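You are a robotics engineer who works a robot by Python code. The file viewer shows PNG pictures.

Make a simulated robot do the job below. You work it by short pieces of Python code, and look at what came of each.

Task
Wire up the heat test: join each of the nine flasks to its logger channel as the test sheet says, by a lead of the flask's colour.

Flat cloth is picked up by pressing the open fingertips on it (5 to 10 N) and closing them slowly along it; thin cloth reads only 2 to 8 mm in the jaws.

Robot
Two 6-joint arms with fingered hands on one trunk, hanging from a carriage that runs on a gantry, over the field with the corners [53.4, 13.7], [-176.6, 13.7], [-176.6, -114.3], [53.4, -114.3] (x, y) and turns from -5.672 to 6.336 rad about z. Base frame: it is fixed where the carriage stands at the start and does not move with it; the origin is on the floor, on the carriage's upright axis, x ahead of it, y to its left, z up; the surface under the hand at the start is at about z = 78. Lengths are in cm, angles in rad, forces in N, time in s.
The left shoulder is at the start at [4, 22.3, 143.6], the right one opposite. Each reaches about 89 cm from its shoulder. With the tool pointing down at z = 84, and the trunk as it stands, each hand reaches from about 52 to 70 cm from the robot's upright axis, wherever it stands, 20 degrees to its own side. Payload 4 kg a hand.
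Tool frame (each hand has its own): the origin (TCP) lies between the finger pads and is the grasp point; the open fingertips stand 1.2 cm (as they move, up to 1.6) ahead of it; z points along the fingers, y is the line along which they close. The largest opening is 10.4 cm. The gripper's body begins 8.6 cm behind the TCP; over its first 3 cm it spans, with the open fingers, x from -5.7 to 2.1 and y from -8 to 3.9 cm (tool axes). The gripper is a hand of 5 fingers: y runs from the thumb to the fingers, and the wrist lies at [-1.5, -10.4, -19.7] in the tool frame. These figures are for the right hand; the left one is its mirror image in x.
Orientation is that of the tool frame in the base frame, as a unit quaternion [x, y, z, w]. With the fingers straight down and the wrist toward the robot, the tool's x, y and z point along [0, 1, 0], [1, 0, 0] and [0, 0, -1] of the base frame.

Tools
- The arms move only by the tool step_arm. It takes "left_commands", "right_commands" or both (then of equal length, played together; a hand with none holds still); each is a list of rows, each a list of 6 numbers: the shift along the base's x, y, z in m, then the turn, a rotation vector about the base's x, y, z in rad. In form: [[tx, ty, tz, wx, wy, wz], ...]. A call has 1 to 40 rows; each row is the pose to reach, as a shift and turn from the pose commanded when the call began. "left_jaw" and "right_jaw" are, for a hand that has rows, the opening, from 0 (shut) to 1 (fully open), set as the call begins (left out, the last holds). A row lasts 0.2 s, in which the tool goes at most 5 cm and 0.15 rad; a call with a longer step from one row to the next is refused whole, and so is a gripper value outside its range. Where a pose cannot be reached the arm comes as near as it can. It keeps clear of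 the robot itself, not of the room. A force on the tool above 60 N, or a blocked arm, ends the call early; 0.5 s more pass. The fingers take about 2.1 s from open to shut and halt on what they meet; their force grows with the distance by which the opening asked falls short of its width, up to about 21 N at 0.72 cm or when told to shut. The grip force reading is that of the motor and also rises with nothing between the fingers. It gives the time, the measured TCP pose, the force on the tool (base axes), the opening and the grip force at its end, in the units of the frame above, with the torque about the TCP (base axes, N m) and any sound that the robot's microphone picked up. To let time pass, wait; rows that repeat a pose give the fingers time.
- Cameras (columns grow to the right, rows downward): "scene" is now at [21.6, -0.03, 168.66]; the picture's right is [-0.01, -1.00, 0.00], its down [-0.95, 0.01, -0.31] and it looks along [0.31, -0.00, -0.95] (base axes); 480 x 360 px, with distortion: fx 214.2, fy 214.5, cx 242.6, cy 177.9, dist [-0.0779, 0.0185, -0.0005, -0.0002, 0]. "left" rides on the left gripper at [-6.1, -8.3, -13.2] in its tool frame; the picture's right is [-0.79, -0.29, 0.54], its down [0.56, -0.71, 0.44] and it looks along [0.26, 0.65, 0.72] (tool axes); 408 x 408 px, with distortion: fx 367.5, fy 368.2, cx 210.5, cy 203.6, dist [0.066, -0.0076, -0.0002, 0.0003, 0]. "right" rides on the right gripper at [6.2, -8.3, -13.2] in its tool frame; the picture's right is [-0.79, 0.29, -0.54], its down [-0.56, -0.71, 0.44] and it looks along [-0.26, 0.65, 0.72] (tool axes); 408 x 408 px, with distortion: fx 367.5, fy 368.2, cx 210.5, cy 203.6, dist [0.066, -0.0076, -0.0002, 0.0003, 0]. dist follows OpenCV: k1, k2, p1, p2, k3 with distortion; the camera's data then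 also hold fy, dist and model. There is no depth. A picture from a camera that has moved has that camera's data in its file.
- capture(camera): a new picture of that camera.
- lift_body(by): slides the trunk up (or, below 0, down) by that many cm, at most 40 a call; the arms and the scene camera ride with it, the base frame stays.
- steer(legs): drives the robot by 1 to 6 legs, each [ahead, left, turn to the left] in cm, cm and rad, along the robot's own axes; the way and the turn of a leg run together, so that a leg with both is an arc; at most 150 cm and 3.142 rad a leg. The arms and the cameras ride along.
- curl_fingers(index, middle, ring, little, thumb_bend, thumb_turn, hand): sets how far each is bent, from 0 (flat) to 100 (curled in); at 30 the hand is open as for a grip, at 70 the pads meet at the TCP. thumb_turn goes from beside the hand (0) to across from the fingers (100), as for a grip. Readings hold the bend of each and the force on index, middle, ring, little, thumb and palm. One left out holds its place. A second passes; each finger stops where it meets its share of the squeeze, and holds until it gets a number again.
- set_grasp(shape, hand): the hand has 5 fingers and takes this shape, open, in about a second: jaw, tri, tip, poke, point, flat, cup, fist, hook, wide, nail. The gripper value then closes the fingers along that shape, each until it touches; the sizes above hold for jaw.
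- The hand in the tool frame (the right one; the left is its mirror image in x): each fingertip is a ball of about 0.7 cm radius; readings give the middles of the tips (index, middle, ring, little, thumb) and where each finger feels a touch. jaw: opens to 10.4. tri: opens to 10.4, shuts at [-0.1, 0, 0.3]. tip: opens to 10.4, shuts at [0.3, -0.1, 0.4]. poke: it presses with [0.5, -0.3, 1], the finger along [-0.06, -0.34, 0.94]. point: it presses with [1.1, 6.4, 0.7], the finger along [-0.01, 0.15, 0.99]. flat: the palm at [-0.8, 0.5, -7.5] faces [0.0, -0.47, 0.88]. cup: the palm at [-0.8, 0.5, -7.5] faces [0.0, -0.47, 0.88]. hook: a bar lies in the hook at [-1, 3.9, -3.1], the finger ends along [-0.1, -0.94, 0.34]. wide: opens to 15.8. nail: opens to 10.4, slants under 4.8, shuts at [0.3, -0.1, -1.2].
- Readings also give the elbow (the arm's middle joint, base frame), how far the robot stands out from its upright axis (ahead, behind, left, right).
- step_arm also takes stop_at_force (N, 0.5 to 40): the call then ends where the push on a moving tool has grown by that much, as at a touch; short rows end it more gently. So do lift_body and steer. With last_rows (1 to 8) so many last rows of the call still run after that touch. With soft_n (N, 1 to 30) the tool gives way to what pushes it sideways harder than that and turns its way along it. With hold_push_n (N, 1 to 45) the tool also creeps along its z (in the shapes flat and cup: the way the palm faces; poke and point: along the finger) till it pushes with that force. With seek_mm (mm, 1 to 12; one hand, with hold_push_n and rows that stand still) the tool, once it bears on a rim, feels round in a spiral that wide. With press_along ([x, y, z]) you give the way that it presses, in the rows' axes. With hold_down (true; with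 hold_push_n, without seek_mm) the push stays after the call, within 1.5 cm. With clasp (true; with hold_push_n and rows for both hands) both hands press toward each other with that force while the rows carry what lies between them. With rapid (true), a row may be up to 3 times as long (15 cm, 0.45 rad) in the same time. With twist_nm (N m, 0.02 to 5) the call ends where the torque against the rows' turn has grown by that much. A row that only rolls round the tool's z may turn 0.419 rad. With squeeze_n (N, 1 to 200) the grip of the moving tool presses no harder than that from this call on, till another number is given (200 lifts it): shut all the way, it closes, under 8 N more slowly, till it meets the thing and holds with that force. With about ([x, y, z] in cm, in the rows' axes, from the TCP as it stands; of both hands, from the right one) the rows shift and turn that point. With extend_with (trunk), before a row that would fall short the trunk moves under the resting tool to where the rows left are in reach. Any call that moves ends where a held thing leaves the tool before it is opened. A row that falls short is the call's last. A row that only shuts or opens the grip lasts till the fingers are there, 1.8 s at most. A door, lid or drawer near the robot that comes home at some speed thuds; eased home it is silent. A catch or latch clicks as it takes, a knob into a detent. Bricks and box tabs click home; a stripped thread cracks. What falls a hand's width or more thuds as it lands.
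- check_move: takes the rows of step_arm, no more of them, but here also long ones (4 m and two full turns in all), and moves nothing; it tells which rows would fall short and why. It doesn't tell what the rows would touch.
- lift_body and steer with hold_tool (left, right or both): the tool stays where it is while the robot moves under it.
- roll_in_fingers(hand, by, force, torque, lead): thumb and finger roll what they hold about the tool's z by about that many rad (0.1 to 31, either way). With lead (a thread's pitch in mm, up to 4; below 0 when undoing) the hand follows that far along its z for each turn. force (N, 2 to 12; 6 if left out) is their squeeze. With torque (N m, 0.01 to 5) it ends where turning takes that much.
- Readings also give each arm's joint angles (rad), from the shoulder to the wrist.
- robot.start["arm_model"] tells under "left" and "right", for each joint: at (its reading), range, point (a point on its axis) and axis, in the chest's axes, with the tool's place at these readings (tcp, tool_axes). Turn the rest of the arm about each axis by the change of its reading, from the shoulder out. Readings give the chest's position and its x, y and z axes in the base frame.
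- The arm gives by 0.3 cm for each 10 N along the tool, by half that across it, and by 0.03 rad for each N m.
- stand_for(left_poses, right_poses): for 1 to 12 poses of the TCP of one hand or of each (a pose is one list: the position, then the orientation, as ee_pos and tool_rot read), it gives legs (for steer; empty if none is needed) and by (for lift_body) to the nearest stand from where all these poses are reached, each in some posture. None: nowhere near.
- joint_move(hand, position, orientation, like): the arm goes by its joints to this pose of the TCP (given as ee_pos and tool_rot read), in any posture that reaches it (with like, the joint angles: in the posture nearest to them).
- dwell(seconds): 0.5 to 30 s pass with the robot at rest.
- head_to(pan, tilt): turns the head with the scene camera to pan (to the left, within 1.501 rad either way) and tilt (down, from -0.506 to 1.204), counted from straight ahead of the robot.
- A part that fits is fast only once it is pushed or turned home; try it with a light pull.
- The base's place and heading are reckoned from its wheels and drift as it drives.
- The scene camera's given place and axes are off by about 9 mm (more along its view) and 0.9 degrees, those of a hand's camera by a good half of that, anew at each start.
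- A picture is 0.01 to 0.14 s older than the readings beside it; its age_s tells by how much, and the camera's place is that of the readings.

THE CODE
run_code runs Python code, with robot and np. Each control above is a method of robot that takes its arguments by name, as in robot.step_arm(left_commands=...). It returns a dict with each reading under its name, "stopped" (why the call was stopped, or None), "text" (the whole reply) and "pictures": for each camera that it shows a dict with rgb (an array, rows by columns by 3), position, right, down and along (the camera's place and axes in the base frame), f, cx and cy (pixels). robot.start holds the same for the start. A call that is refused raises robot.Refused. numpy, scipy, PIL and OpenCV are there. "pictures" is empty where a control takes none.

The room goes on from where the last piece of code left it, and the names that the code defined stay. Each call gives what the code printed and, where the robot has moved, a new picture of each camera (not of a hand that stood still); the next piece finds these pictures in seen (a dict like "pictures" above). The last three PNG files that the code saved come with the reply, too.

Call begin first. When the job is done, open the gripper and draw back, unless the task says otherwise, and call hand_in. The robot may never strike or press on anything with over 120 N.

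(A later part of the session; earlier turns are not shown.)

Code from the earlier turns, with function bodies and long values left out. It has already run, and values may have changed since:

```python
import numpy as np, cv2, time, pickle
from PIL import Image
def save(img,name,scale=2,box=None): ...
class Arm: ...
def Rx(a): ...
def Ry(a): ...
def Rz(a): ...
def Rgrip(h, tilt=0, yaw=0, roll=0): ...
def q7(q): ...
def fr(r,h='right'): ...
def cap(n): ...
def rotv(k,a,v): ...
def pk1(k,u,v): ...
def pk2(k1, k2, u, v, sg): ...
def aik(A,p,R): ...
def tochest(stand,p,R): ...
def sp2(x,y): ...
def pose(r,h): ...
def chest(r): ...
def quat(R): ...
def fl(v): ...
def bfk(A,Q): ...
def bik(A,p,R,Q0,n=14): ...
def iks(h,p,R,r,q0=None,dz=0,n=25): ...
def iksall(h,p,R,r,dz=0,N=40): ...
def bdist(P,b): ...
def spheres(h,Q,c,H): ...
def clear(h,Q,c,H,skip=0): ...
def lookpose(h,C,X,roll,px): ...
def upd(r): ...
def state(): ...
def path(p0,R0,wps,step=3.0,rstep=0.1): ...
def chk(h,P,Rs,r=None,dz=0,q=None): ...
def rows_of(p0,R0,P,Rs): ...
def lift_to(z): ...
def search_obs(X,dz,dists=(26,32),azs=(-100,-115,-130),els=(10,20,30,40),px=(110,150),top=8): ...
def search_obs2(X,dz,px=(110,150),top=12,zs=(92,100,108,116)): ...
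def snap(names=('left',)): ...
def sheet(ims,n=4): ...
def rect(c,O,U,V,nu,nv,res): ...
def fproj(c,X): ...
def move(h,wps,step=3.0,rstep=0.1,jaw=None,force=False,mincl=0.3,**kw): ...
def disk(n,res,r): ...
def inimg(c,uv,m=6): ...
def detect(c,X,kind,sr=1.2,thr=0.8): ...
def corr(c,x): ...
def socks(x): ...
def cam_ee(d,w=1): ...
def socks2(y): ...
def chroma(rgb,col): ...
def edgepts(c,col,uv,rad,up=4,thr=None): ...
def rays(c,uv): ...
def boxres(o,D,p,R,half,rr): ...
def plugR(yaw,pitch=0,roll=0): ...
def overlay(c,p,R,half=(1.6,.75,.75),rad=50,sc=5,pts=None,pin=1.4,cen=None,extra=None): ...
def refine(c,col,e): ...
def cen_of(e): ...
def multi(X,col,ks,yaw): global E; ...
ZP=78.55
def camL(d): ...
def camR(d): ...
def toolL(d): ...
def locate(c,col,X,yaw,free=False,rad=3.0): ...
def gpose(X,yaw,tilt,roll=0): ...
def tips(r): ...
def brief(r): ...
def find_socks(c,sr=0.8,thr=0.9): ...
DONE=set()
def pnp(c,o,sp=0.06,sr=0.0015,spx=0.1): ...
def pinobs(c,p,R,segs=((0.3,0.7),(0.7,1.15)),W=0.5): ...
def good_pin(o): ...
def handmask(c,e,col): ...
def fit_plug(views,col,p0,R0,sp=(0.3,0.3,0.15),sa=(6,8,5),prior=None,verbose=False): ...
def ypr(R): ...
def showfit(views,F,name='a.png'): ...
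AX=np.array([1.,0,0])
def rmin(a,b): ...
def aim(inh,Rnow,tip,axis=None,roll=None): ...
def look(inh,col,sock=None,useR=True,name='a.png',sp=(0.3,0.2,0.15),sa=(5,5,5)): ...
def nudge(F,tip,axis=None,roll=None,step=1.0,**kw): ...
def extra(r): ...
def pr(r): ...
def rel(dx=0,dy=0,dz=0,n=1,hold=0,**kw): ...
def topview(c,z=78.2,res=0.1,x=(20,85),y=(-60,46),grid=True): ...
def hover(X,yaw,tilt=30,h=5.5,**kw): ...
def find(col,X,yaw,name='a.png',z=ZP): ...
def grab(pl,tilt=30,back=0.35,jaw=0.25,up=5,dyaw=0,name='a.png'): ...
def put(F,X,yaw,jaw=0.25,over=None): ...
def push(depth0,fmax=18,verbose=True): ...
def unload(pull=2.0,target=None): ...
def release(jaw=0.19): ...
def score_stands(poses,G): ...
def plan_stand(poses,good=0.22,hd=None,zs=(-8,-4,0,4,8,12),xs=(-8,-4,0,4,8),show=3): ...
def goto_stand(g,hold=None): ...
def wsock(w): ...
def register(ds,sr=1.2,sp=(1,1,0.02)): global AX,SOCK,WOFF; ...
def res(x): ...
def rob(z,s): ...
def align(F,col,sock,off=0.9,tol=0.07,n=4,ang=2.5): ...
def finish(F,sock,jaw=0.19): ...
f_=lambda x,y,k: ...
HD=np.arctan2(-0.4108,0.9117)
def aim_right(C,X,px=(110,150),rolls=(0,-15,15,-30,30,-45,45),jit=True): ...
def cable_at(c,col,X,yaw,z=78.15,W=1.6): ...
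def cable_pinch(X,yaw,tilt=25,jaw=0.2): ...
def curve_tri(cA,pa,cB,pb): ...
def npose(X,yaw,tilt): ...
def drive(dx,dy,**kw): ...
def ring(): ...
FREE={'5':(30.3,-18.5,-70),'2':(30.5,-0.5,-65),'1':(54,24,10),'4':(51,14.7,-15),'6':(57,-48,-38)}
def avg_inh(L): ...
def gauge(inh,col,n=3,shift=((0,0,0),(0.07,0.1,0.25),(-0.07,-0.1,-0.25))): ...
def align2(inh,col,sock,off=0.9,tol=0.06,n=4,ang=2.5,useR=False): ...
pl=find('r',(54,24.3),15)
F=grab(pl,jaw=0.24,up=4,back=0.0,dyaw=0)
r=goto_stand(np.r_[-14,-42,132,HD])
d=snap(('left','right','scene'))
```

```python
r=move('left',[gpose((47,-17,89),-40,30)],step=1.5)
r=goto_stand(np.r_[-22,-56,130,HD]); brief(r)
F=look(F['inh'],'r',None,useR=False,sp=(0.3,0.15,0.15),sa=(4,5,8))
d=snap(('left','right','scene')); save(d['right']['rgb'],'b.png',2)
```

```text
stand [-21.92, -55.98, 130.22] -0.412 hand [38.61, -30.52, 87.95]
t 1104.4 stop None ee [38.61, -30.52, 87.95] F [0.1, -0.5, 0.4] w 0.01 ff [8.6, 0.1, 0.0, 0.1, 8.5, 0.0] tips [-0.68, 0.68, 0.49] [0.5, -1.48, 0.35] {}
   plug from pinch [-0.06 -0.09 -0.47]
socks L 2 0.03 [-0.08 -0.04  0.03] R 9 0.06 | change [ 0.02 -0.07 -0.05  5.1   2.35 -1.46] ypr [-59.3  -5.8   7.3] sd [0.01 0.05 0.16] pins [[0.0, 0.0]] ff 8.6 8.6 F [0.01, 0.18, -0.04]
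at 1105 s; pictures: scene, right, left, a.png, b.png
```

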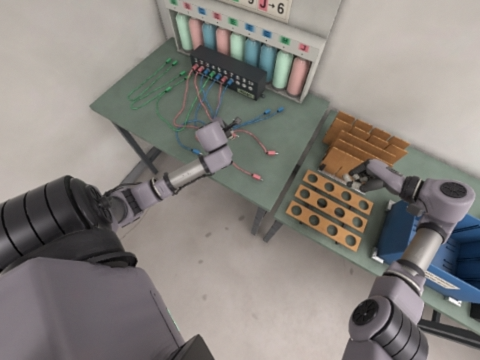

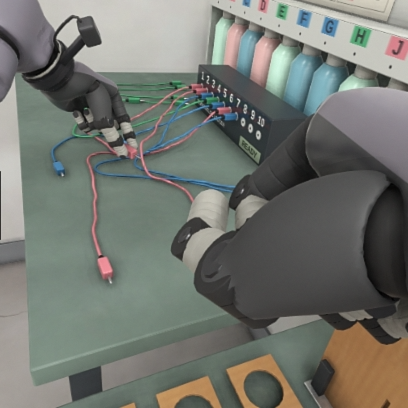

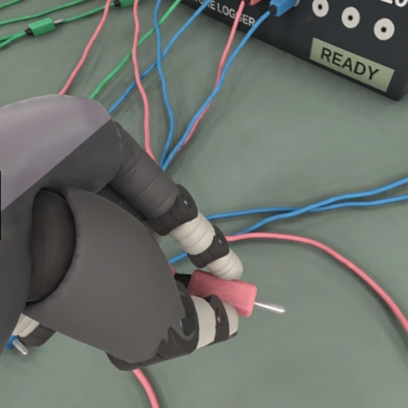

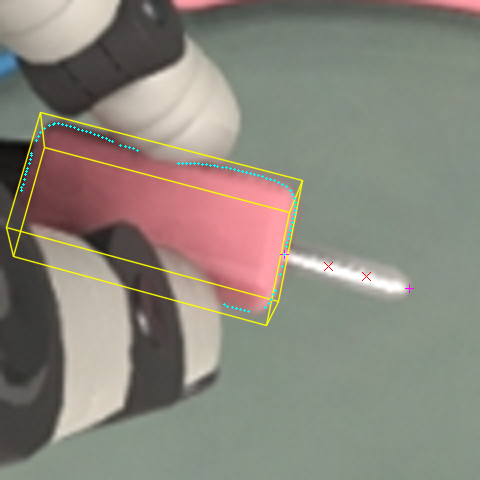

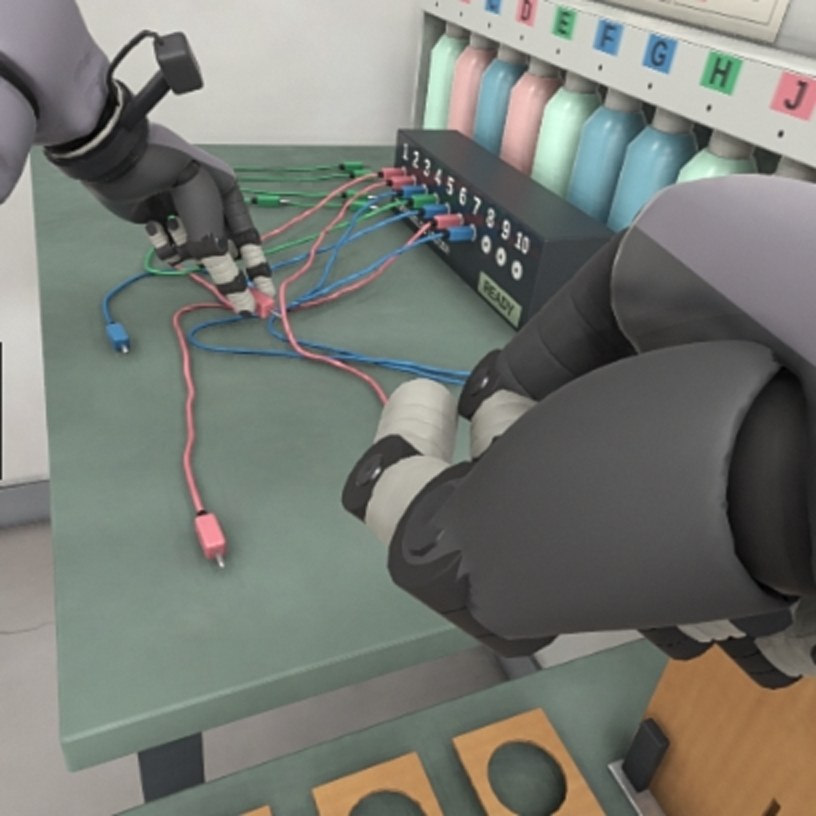

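```python
put(F,(39.5,-33),-65,jaw=0.25)
r=move('left',[gpose((38,-32,90),-45,30)],step=1.5)
pl=find('r',(39.5,-33),-70)
FREE['1']=(pl['p'][0],pl['p'][1],pl['yaw'])
r=move('left',[gpose((41,-30,93),-15,30)],step=1.5)
g=plan_stand([gpose((63.5,15.6,ZP),-15,30),gpose((62.9,11.5,ZP),-15,30),gpose((60,15,ZP+7),-15,30),gpose((58,8,92),-5,30)],xs=(-24,-20,-16,-12,-8,-4,0),zs=(-8,-4,0),hd=(HD,))
```

```text
STOPPED stopped in row 9 (left hand): the force on the tool changed by as much as was asked; the commanded pose now lies on the row's line, as far along as the tool got
tips z [79.079 78.876]
plug [ 39.49 -32.75  78.55] -60.2 inliers 0.75
here [-9. -9. -9. -9.]
[ -4.   -30.   134.    -0.42] [0.45 0.54 0.5  0.39]
[ -8.   -34.   130.    -0.42] [0.36 0.5  0.4  0.41]
[ -4.   -34.   134.    -0.42] [0.36 0.46 0.42 0.46]
at 1117 s; pictures: scene, left, a.png
```

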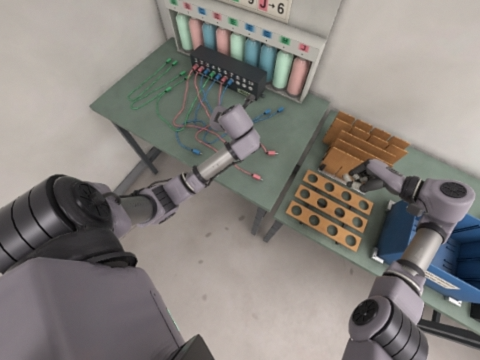

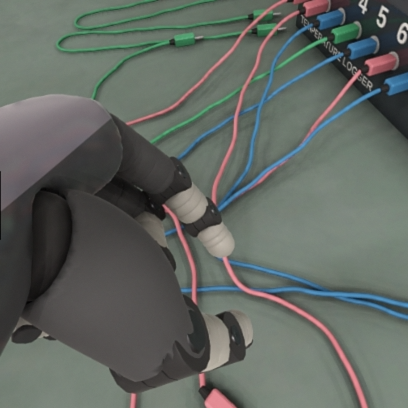

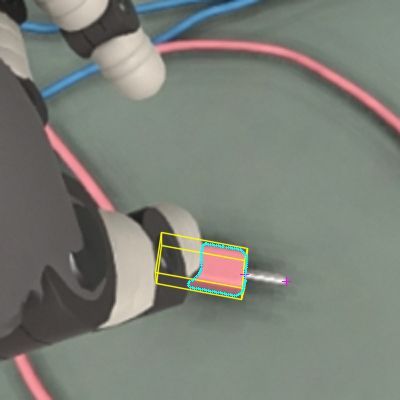

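```python
r=goto_stand(np.r_[-6,-28,132,HD])
hover((63,12.5),-12,h=9.5)
d=snap(('left','right')); register([d]); save(d['left']['rgb'],'b.png',2)
pl=find('g',(62.9,11.5),-17)
pl3=find('g',(63.5,15.6),-10,name='c.png')
```

```text
stand [-6.16, -28.08, 131.8] -0.415 hand [56.59, -2.47, 94.87]
registered [-0.23  -0.039 -0.002] sd [0.191 0.177 0.003] n [4] max res 0.3
plug [62.84 11.45 78.55] -17.5 inliers 0.85
plug [63.94 15.5  78.55] -16.0 inliers 0.89
at 1124 s; pictures: scene, right, left, b.png, a.png, c.png
```

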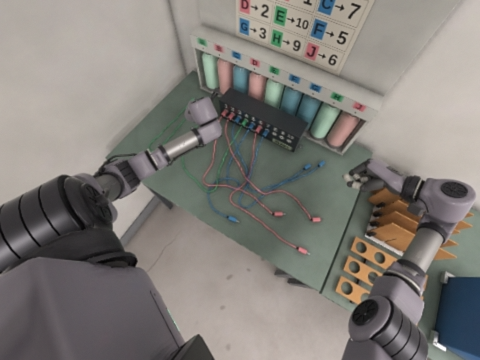

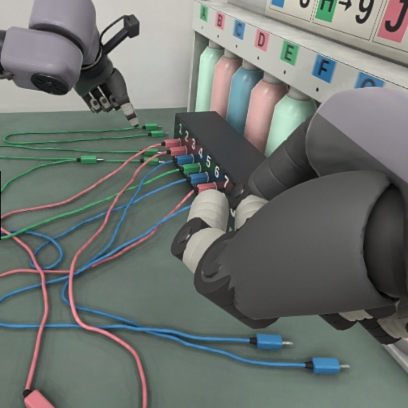

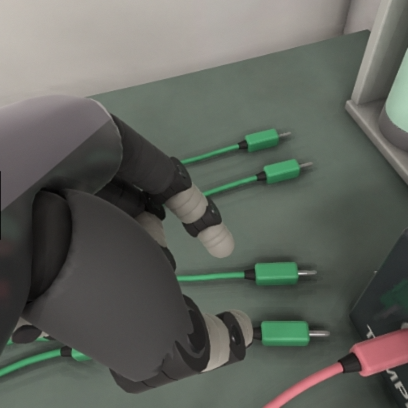

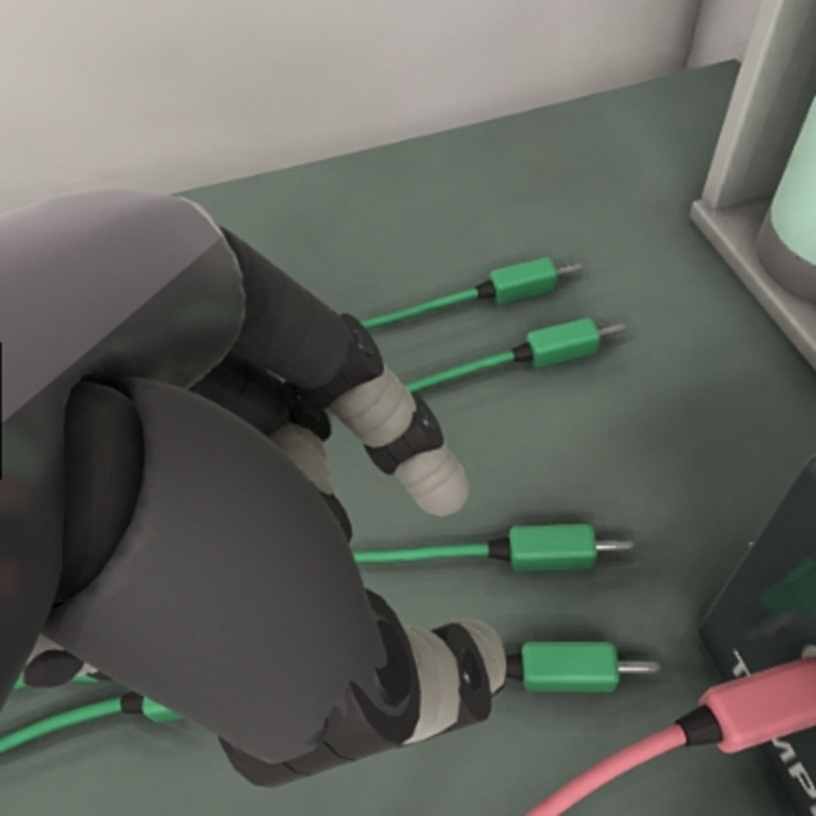

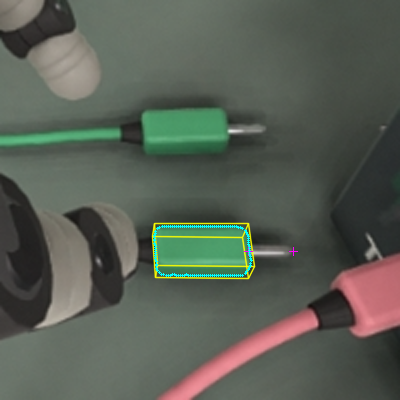

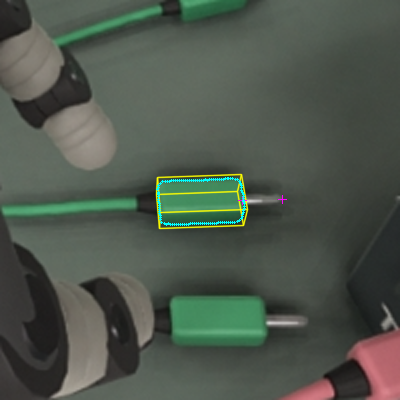

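```python
WOFF=np.array([-0.03,0.03,-0.001]); SOCK=wsock(WOFF)
F=grab(pl,jaw=0.2,up=7,back=0.5,dyaw=4)
d=snap(('left','right')); save(d['right']['rgb'],'b.png',5,(20,90,220,220))
```

```text
STOPPED stopped in row 13 (left hand): the force on the tool changed by as much as was asked; the commanded pose now lies on the row's line, as far along as the tool got
tips z [79.01 79.03]
t 1133.6 stop None ee [62.03, 11.69, 79.2] F [0.16, -0.82, 3.39] w 1.02 ff [14.0, 0.1, 0.0, 0.0, 17.1, 0.1] tips [-0.63, 0.99, 0.35] [0.07, -1.13, 0.33] {}
on table [62.74 11.6  78.53] [-20.1  -0.3   2.4] in hand [-0.345 -0.059  0.912] [-0.805 -0.32   0.499]
t 1137.0 stop None ee [61.94, 11.8, 86.07] F [-0.1, 0.3, -0.4] w 1.08 ff [6.0, 0.0, 0.0, 0.0, 6.0, 0.0] tips [-0.48, 1.08, 0.42] [-0.14, -1.0, 0.32] {}
   plug from pinch [ 0.39 -0.02 -0.48]
socks L 0 0 [0. 0. 0.] R 4 0.02 | change [ 0.07  0.05 -0.03  0.33 -1.27  3.17] ypr [-16.9   1.    2.8] sd [0.01 0.05 0.11] pins [[-0.01, 0.0]] ff 6.1 5.9 F [0.19, 0.03, -0.34]
at 1138 s; pictures: scene, left, a.png, b.png
```

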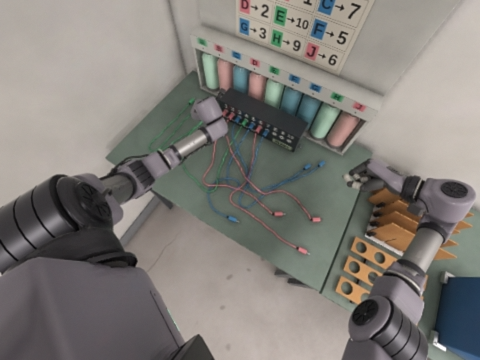

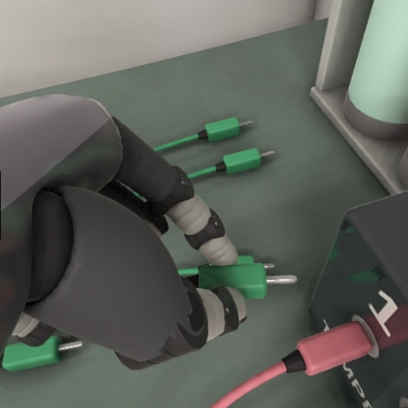

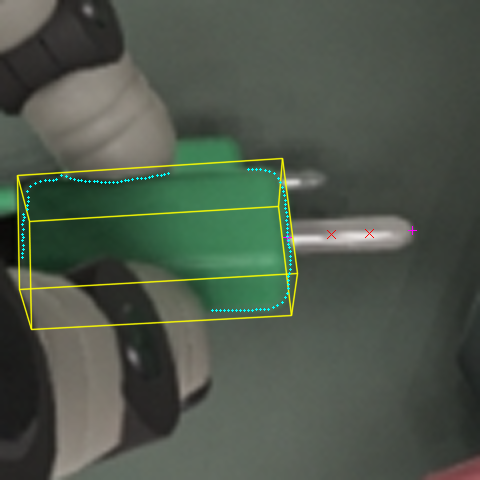

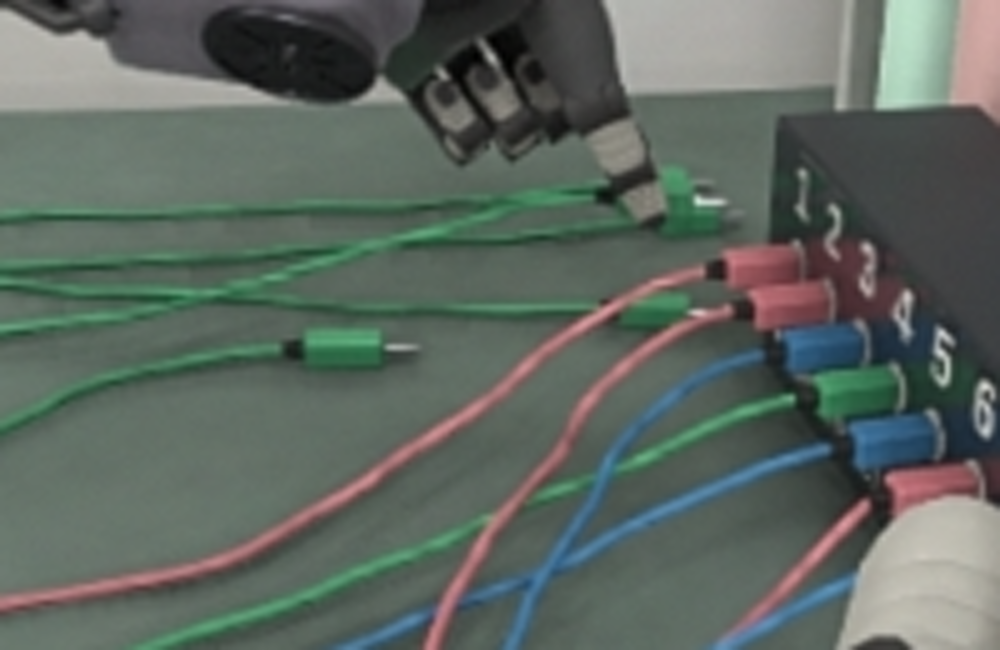

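```python
p,R=F['tool']
T0=aim(F['inh'],R,np.r_[SOCK['1'][0]-6,6,93],roll=0)
r=move('left',[(p+[-2,0,5],R),T0],step=2); brief(r)
r=goto_stand(np.r_[-1,-52,132,HD]); brief(r)
d=snap(('left','right')); p,R=toolL(d)
T1=aim(F['inh'],R,SOCK['10']-4.5*AX+[0,0,0.5],roll=0); move('left',T1,step=1.5)
d=snap(('left','right')); register([d])
F=gauge(F['inh'],'g'); INH=F['inh']
```

```text
t 1139.9 stop None ee [57.78, 5.91, 93.76] F [-0.1, 0.8, 0.2] w 0.88 ff [10.2, 0.0, 0.1, 0.0, 10.1, 0.0] tips [-0.61, 0.97, 0.33] [0.06, -1.25, 0.31] {}
stand [-1.07, -52.14, 131.83] -0.415 hand [62.85, -18.29, 93.78]
t 1142.1 stop None ee [62.85, -18.29, 93.78] F [-1.0, -0.6, 0.5] w 1.03 ff [6.7, 0.0, 0.0, 0.1, 6.7, 0.0] tips [-0.55, 1.03, 0.46] [-0.17, -1.14, 0.25] {}
registered [ 0.045  0.015 -0.002] sd [0.051 0.047 0.002] n [2, 7] max res 1.6
   plug from pinch [ 0.4  -0.   -0.49]
socks L 2 0.03 [-0.01 -0.01 -0.  ] R 7 0.07 | change [ 0.01 -0.07  0.01  4.69 -3.06 -1.25] ypr [-1.6  2.7  7.4] sd [0.01 0.02 0.05] pins [[0.0, 0.02], [-0.01, -0.0]] ff 6.7 6.7 F [-0.19, -0.21, -0.39]
   plug from pinch [ 0.3  -0.06 -0.48]
socks L 3 0.02 [-0.03 -0.08 -0.  ] R 7 0.08 | change [ 0.05  0.02  0.04  0.17 -1.56  2.2 ] ypr [0.3 4.6 7.4] sd [0.01 0.02 0.05] pins [[-0.01, 0.01], [-0.05, 0.02]] ff 7.0 6.8 F [-0.11, -0.18, 0.06]
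   plug from pinch [ 0.32 -0.04 -0.53]
socks L 2 0.04 [ 0.03 -0.07  0.04] R 7 0.07 | change [ 0.01  0.03 -0.05 -0.38  1.16  1.35] ypr [1.9 3.6 6.9] sd [0.01 0.02 0.05] pins [[0.0, 0.01], [-0.02, 0.01]] ff 6.9 6.8 F [-0.05, -0.22, -0.07]
tips in hand [array([-2.84, -0.96,  2.22]), array([-2.98, -0.87,  2.13]), array([-2.97, -0.76,  2.23])]
at 1147 s; pictures: scene, right, left, a.png
```

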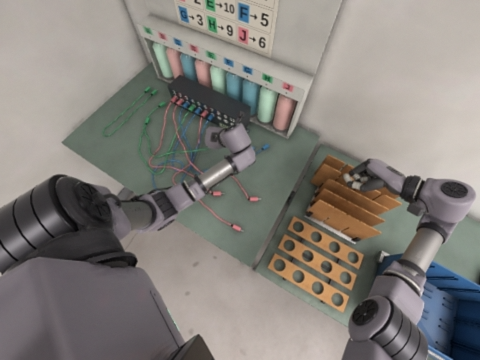

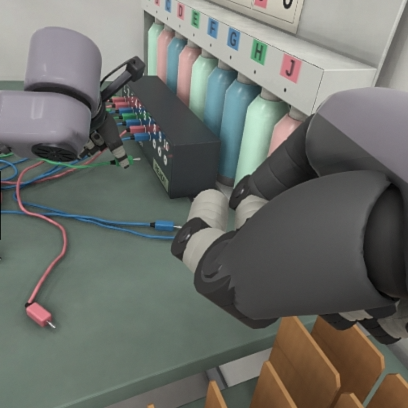

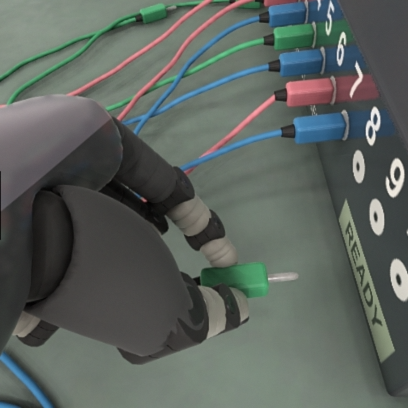

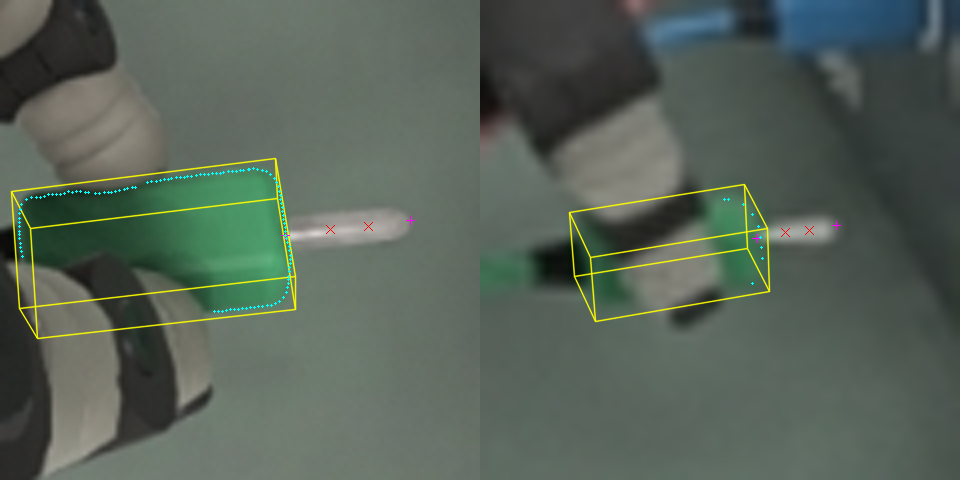

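```python
p,R=F['tool']
T1=aim(INH,R,SOCK['10']-2.9*AX,roll=0); r=move('left',T1,step=1.0,stop_at_force=4); brief(r)
F=look(INH,'g','10',sp=(0.2,0.1,0.1),sa=(3,3,4),name='b.png'); 
F=look(F['inh'],'g','10',sp=(0.2,0.1,0.1),sa=(3,3,4),name='b.png'); INH=F['inh']
F=align2(INH,'g','10')
```

```text
t 1148.6 stop None ee [60.92, -22.8, 84.79] F [-0.7, 0.4, -0.1] w 0.79 ff [6.6, 0.0, 0.0, 0.1, 6.5, 0.1] tips [-0.67, 1.1, 0.42] [0.07, -1.16, 0.31] {}
   plug from pinch [ 0.36 -0.04 -0.52]
socks L 3 0.06 [ 0.03 -0.03  0.  ] R 7 0.06 | change [-0.04 -0.   -0.04  0.33  0.71 -0.99] ypr [-1.1 -0.5  7.2] sd [0.01 0.02 0.05] pins [[0.0, 0.02], [-0.02, 0.02]] ff 6.6 6.7 F [-0.04, 0.26, 0.22]
   tip - socket [-2.942  0.004  0.018]
   plug from pinch [ 0.36 -0.04 -0.53]
socks L 3 0.06 [ 0.02 -0.03 -0.  ] R 7 0.07 | change [-0.    0.   -0.    0.16 -0.05 -0.12] ypr [-1.2 -0.4  7.3] sd [0.01 0.02 0.05] pins [[0.0, 0.02], [-0.02, 0.02]] ff 6.5 6.6 F [-0.34, 0.47, -0.04]
   tip - socket [-2.945  0.009  0.022]
   plug from pinch [ 0.34 -0.06 -0.58]
socks L 3 0.06 [ 0.02 -0.03  0.  ] R 7 0.07 | change [ 0.02  0.01 -0.   -0.26  0.01  1.11] ypr [-0.1 -0.3  7.1] sd [0.01 0.02 0.03] pins [[-0.0, 0.01]] ff 6.8 6.7 F [0.08, 0.19, -0.15]
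   tip - socket [-2.921  0.074  0.026]
   plug from pinch [ 0.33 -0.05 -0.58]
socks L 2 0.02 [ 0.02  0.04 -0.07] R 7 0.09 | change [ 0.01  0.01 -0.   -0.4  -0.01  0.93] ypr [-0.3 -0.3  6.9] sd [0.01 0.02 0.03] pins [[0.0, 0.01]] ff 6.7 6.8 F [0.11, 0.11, -0.46]
   tip - socket [-0.828 -0.035 -0.125]
   plug from pinch [ 0.33 -0.06 -0.58]
socks L 2 0.06 [-0.07 -0.    0.11] R 7 0.1 | change [ 0.01  0.01 -0.   -0.24 -0.    1.  ] ypr [-0.2 -0.4  7.1] sd [0.01 0.02 0.03] pins [[0.0, 0.01]] ff 6.9 6.7 F [-0.38, 0.13, -0.15]
   tip - socket [-0.882  0.064 -0.046]
   plug from pinch [ 0.33 -0.06 -0.58]
socks L 1 0.01 [ 0.07 -0.07 -0.01] R 7 0.09 | change [ 0.02  0.01 -0.   -0.24 -0.    0.95] ypr [-0.2 -0.3  7.1] sd [0.01 0.02 0.03] pins [[-0.0, 0.02]] ff 6.9 6.7 F [-0.13, 0.19, -0.59]
   tip - socket [-0.976 -0.004 -0.029]
at 1154 s; pictures: scene, left, b.png, a.png
```

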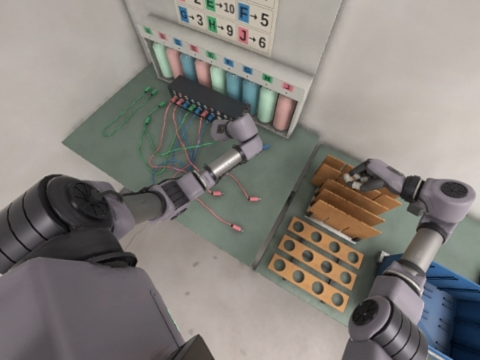

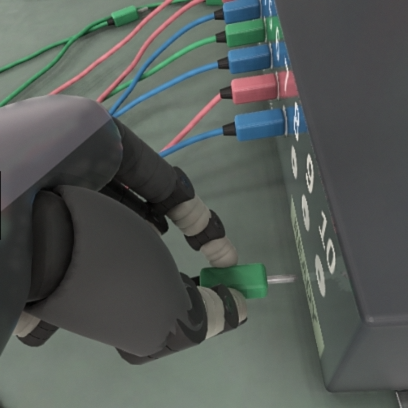

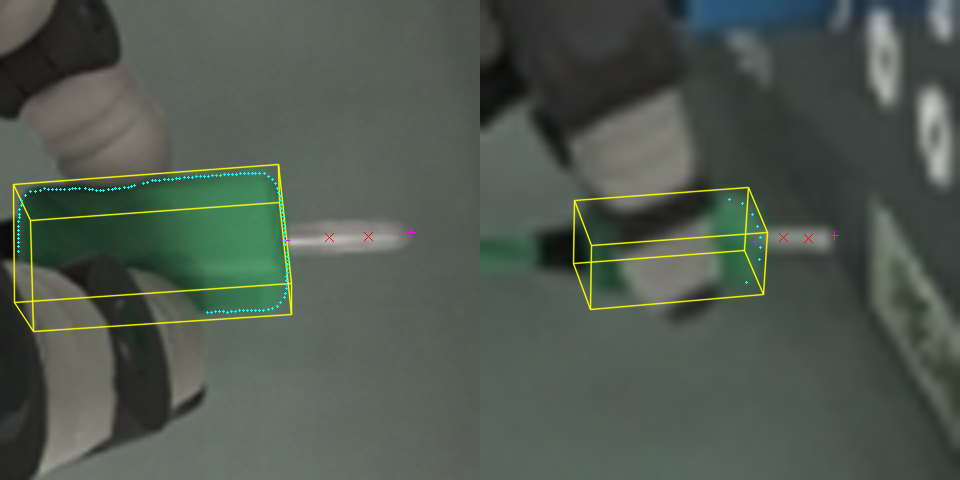

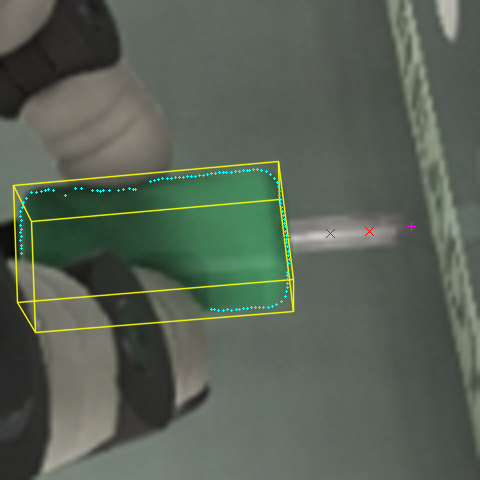

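```python
rel(0,0,0.04,hold=1)
print(finish(F,'10'),DONE)
```

```text
0.23:0.0,-0.0,0.1 | 0.32:-0.1,0.0,-0.3 | 0.67:-2.2,0.0,0.1 | 0.78:-4.9,1.2,0.3 | 1.05:-6.8,0.2,-0.3 | 1.09:-10.1,-0.1,0.5 | 1.32:-12.8,-0.4,1.1 | 1.71:-12.2,-0.9,0.3 snap | 1.76:-13.7,-0.8,0.9
65.28:-9.4,0.8,-1.1 | 65.25:-5.2,0.7,0.4 | 64.98:1.2,-0.3,-0.4 | 64.99:5.4,-0.2,-1.1
True {'6', '3', '7', '4', '1', '2', '5', '10'}
at 1175 s; pictures: scene, left
```

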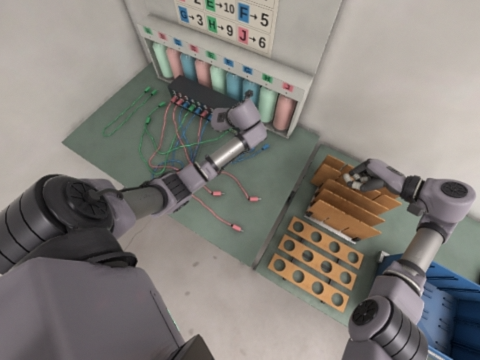

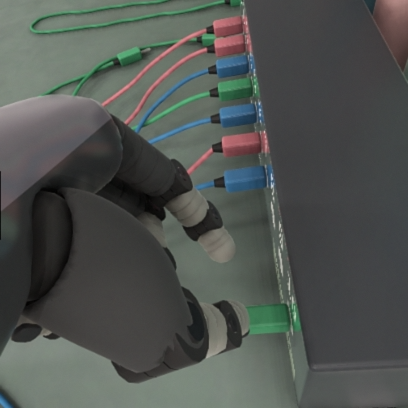

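```python
move('left',gpose((56,-20,92),0,30))
r=goto_stand(np.r_[-6,-22,132,HD])
d=snap(('left','right','scene'))
Image.fromarray(topview(camL(d),res=0.05,x=(30,74),y=(0,40))).save('b.png')
Image.fromarray(topview(camR(d),res=0.08,x=(22,74),y=(-40,40))).save('c.png')
g=plan_stand([gpose((67.9,24.5,ZP),-5,30),gpose((64,23,ZP+7),-5,30),gpose((60,15,92),-5,30)],xs=(-12,-8,-4,0,4),zs=(-8,-4,0),hd=(HD,))
```

```text
stand [-5.31, -21.76, 131.95] -0.417 hand [51.23, 10.36, 92.23]
here [0.07 0.61 0.36]
[  0.   -22.   134.    -0.42] [0.39 0.56 0.36]
[  4.   -22.   134.    -0.42] [0.59 0.49 0.33]
[ -4.   -22.   130.    -0.42] [0.33 0.54 0.3 ]
at 1179 s; pictures: scene, right, left, b.png, c.png
```

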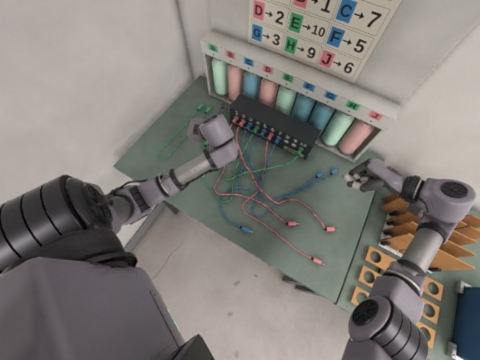

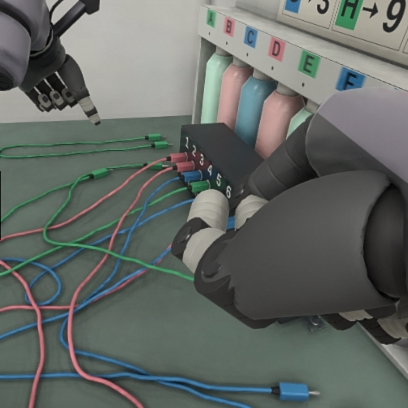

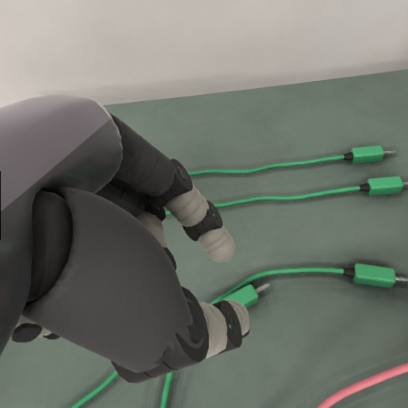

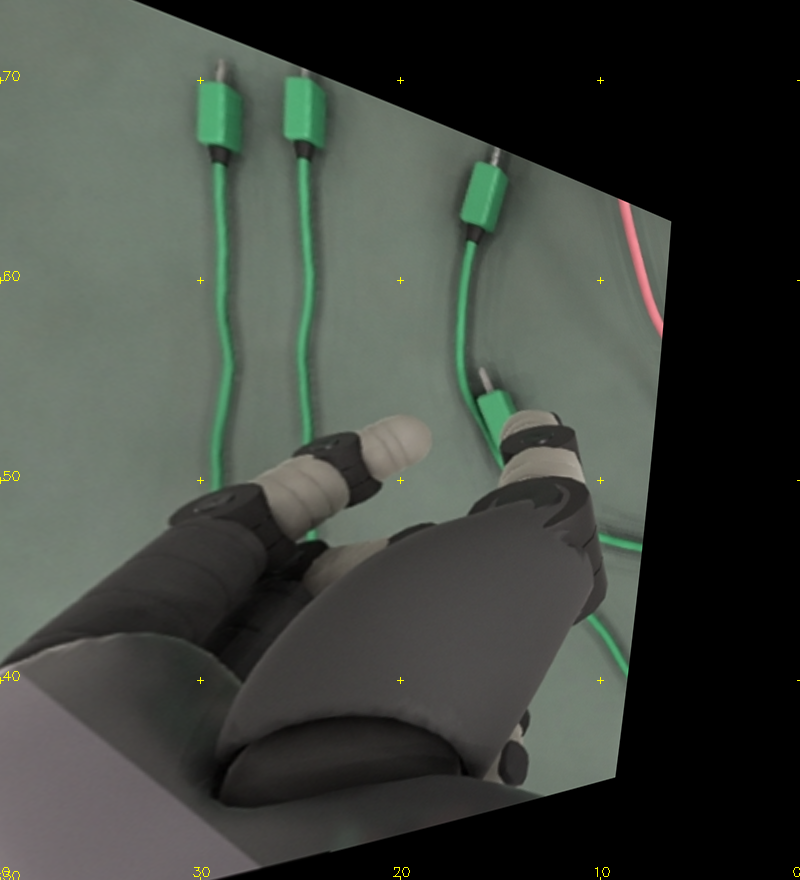

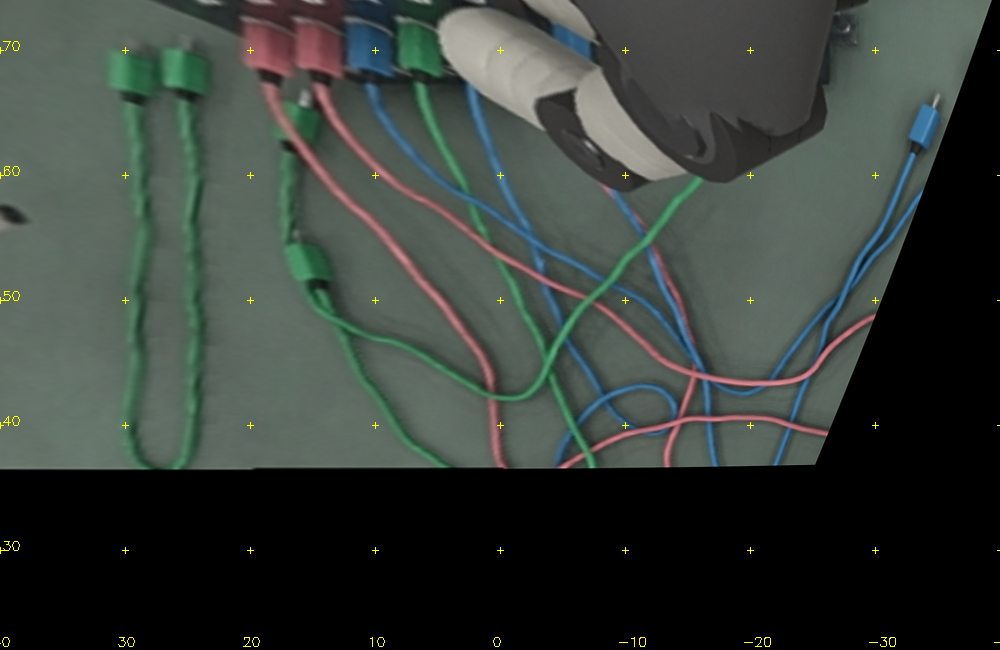

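```python
FREE['10']=(64,15.6,-15); FREE['4']=(52.3,14.6,22)
r=goto_stand(np.r_[1,-22,132,HD])
hover((68,24.7),-3,h=6)
pl=find('g',(68,24.7),0,name='b.png')
F=grab(pl,jaw=0.2,up=7,back=0.5,dyaw=3)
```

```text
stand [1.01, -22.08, 131.93] -0.419 hand [57.57, 9.99, 92.1]
plug [68.17 24.46 78.55] -1.6 inliers 0.85
STOPPED stopped in row 12 (left hand): the force on the tool changed by as much as was asked; the commanded pose now lies on the row's line, as far along as the tool got
tips z [78.98 79.1 ]
t 1190.1 stop None ee [67.25, 24.22, 79.19] F [0.44, -0.92, 3.22] w 0.92 ff [13.1, 0.0, 0.1, 0.0, 16.4, 0.0] tips [-0.66, 0.89, 0.45] [0.15, -1.22, 0.29] {}
on table [68.02 24.12 78.54] [-4.5 -0.3  1.9] in hand [-0.317 -0.239  0.913] [-0.806 -0.316  0.501]
t 1193.1 stop None ee [67.16, 24.17, 86.01] F [1.1, 0.9, -0.2] w 0.7 ff [6.3, 0.0, 0.0, 0.1, 6.2, 0.0] tips [-0.66, 0.89, 0.45] [-0.04, -1.28, 0.3] {}
   plug from pinch [ 0.32 -0.04 -0.5 ]
socks L 0 0 [0. 0. 0.] R 5 0.04 | change [ 0.08  0.02 -0.02  1.6  -0.96  3.19] ypr [-1.4  0.6  3.5] sd [0.01 0.04 0.11] pins [[-0.01, 0.0]] ff 6.3 6.2 F [-0.03, 0.07, -0.07]
at 1194 s; pictures: scene, right, left, b.png, a.png
```

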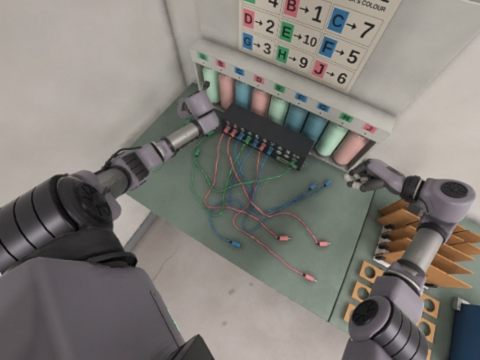

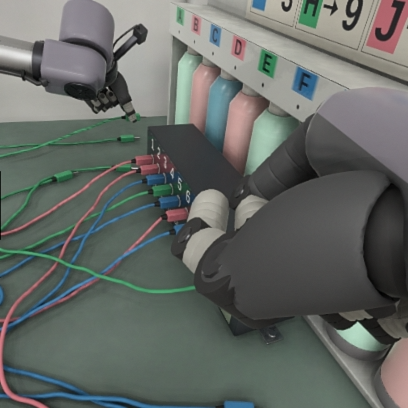

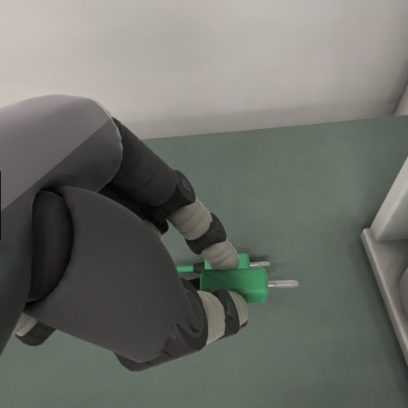

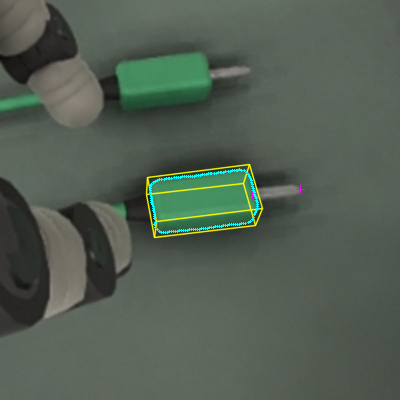

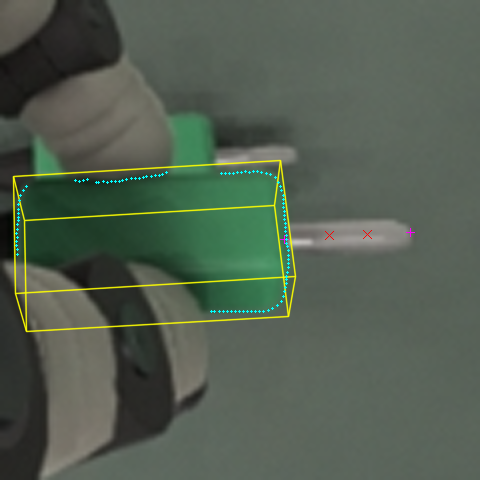

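```python
p,R=F['tool']
T0=aim(F['inh'],R,np.r_[SOCK['1'][0]-5,12,93],roll=0)
r=move('left',[(p+[-4,-1,4],R),T0],step=2); brief(r)
r=goto_stand(np.r_[0,-50,135,HD]); brief(r)
r=lift_to(132)
d=snap(('left','right')); p,R=toolL(d)
T1=aim(F['inh'],R,SOCK['9']-3.2*AX+[0,0,4],roll=0); move('left',T1,step=1.5)
d=snap(('left','right')); register([d])
F=look(F['inh'],'g','9',sp=(0.3,0.15,0.15),sa=(4,5,5)); save(d['right']['rgb'],'b.png',2)
```

```text
t 1196.0 stop None ee [58.65, 12.2, 93.66] F [-0.1, 0.6, 0.0] w 1.0 ff [6.4, 0.1, 0.1, 0.0, 6.5, 0.1] tips [-0.66, 0.89, 0.45] [-0.05, -1.4, 0.31] {}
stand [0.11, -49.92, 134.68] -0.415 hand [57.69, -15.46, 96.81]
t 1199.1 stop None ee [57.69, -15.46, 96.81] F [0.0, 0.3, 0.9] w 1.04 ff [6.6, 0.0, 0.1, 0.0, 6.4, 0.0] tips [-0.66, 0.89, 0.45] [0.01, -1.44, 0.28] {}
registered [ 0.016 -0.013 -0.   ] sd [0.05  0.046 0.001] n [2, 7] max res 1.6
   plug from pinch [ 0.31  0.05 -0.52]
socks L 2 0.03 [-0.01 -0.04  0.  ] R 7 0.07 | change [ 0.01  0.01  0.01  1.04 -2.24 -0.13] ypr [-0.5  2.5  4.5] sd [0.01 0.05 0.13] pins [[-0.0, 0.0], [None, None]] ff 6.6 6.3 F [-0.13, 0.18, -0.07]
   tip - socket [-3.034  0.088  4.043]
at 1203 s; pictures: scene, right, left, a.png, b.png
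```

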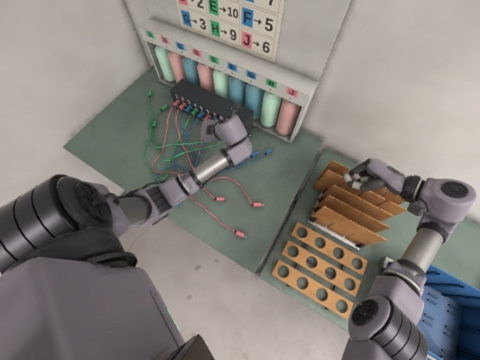

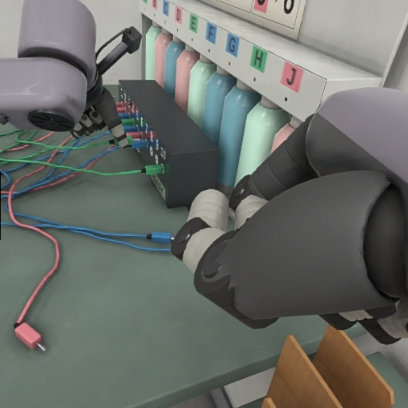

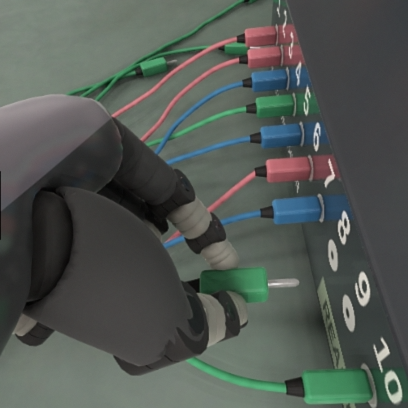

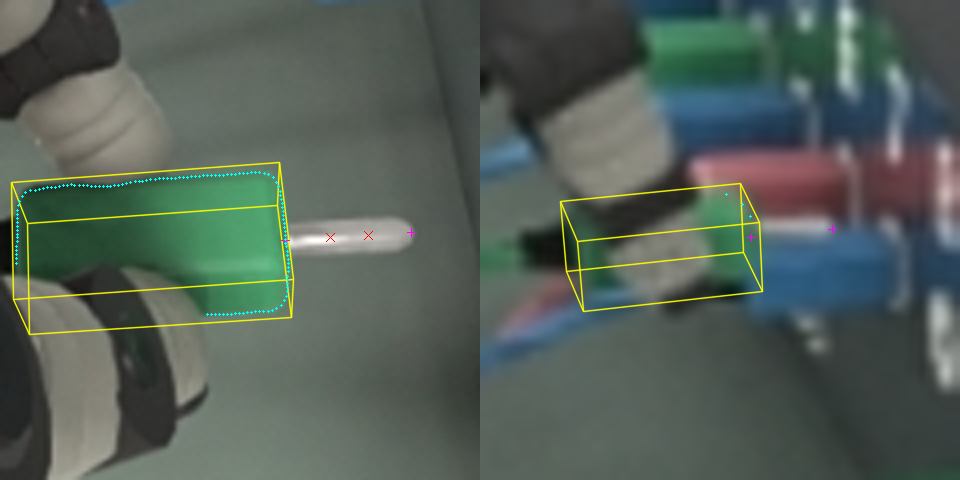

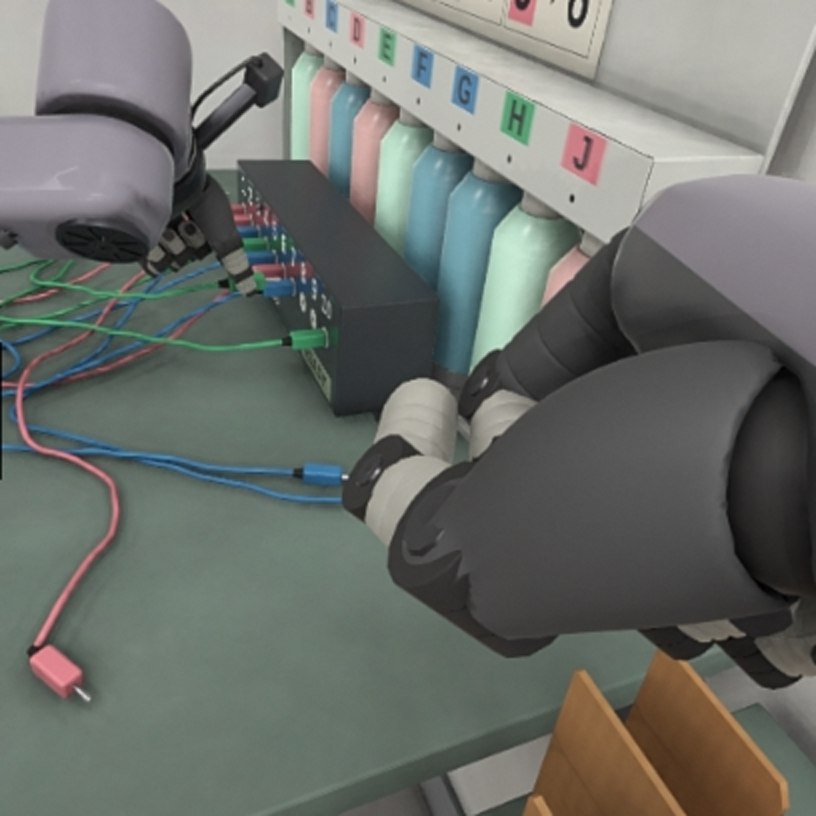

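```python
r=nudge(F,SOCK['9']-2.9*AX,stop_at_force=4); brief(r)
F=look(F['inh'],'g','9',sp=(0.2,0.1,0.1),sa=(3,3,4),name='b.png'); 
F=look(F['inh'],'g','9',sp=(0.2,0.1,0.1),sa=(3,3,4),name='b.png'); INH=F['inh']
F=align2(INH,'g','9')
```

```text
t 1205.0 stop None ee [60.77, -19.18, 84.85] F [-0.2, -0.3, -1.4] w 1.04 ff [6.4, 0.0, 0.0, 0.0, 6.4, 0.0] tips [-0.66, 0.89, 0.45] [0.01, -1.44, 0.28] {}
   plug from pinch [ 0.3   0.03 -0.5 ]
socks L 2 0.03 [-0.03 -0.01  0.05] R 7 0.12 | change [ 0.01 -0.01  0.03  1.08 -2.25 -0.84] ypr [-1.1  1.8  5.6] sd [0.01 0.02 0.05] pins [[-0.0, 0.01], [-0.03, 0.0]] ff 6.5 6.3 F [-0.05, -0.1, 0.27]
   tip - socket [-2.966 -0.06   0.233]
   plug from pinch [ 0.3   0.03 -0.5 ]
socks L 2 0.03 [-0.02 -0.02  0.05] R 7 0.12 | change [ 0.    0.   -0.    0.33 -0.28 -0.23] ypr [-1.4  2.1  6. ] sd [0.01 0.02 0.05] pins [[-0.0, 0.01], [-0.01, 0.0]] ff 6.6 6.3 F [0.05, 0.24, 0.08]
   tip - socket [-2.969 -0.057  0.244]
   plug from pinch [ 0.3   0.03 -0.5 ]
socks L 2 0.03 [-0.02 -0.01  0.05] R 7 0.11 | change [-0.    0.   -0.    0.16  0.03 -0.01] ypr [-1.4  2.   6.1] sd [0.01 0.02 0.03] pins [[-0.0, 0.01]] ff 6.5 6.4 F [0.0, 0.05, 0.12]
   tip - socket [-2.969 -0.058  0.249]
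   plug from pinch [ 0.3   0.03 -0.5 ]
socks L 2 0.01 [0.   0.05 0.  ] R 8 0.08 | change [-0.   -0.   -0.    0.32 -0.02 -0.1 ] ypr [-1.5  2.1  6.3] sd [0.01 0.02 0.03] pins [[-0.0, 0.01]] ff 6.5 6.4 F [0.04, 0.22, -0.21]
   tip - socket [-0.927 -0.041 -0.062]
   plug from pinch [ 0.29  0.02 -0.51]
socks L 0 0 [0. 0. 0.] R 7 0.06 | change [-0.01 -0.   -0.    0.74 -0.01  0.18] ypr [0.5 0.2 6.4] sd [0.01 0.02 0.03] pins [[-0.01, 0.01]] ff 6.5 6.5 F [0.16, -0.35, 0.0]
   tip - socket [-0.871  0.153  0.007]
   plug from pinch [ 0.29  0.02 -0.51]
socks L 0 0 [0. 0. 0.] R 7 0.06 | change [-0.01 -0.01 -0.01  0.54 -0.02  0.08] ypr [0.4 0.2 6.3] sd [0.01 0.02 0.03] pins [[-0.0, 0.01]] ff 6.6 6.5 F [0.12, 0.45, -0.33]
   tip - socket [-0.898 -0.038 -0.061]
   plug from pinch [ 0.29  0.03 -0.5 ]
socks L 1 0.01 [-0.05  0.11  0.01] R 7 0.07 | change [-0.01 -0.   -0.    0.74  0.01  0.02] ypr [0.4 0.2 6.4] sd [0.01 0.02 0.03] pins [[-0.01, 0.02]] ff 6.6 6.4 F [0.15, 0.48, -0.2]
   tip - socket [-0.916  0.089  0.056]
at 1213 s; pictures: scene, left, b.png, a.png
```

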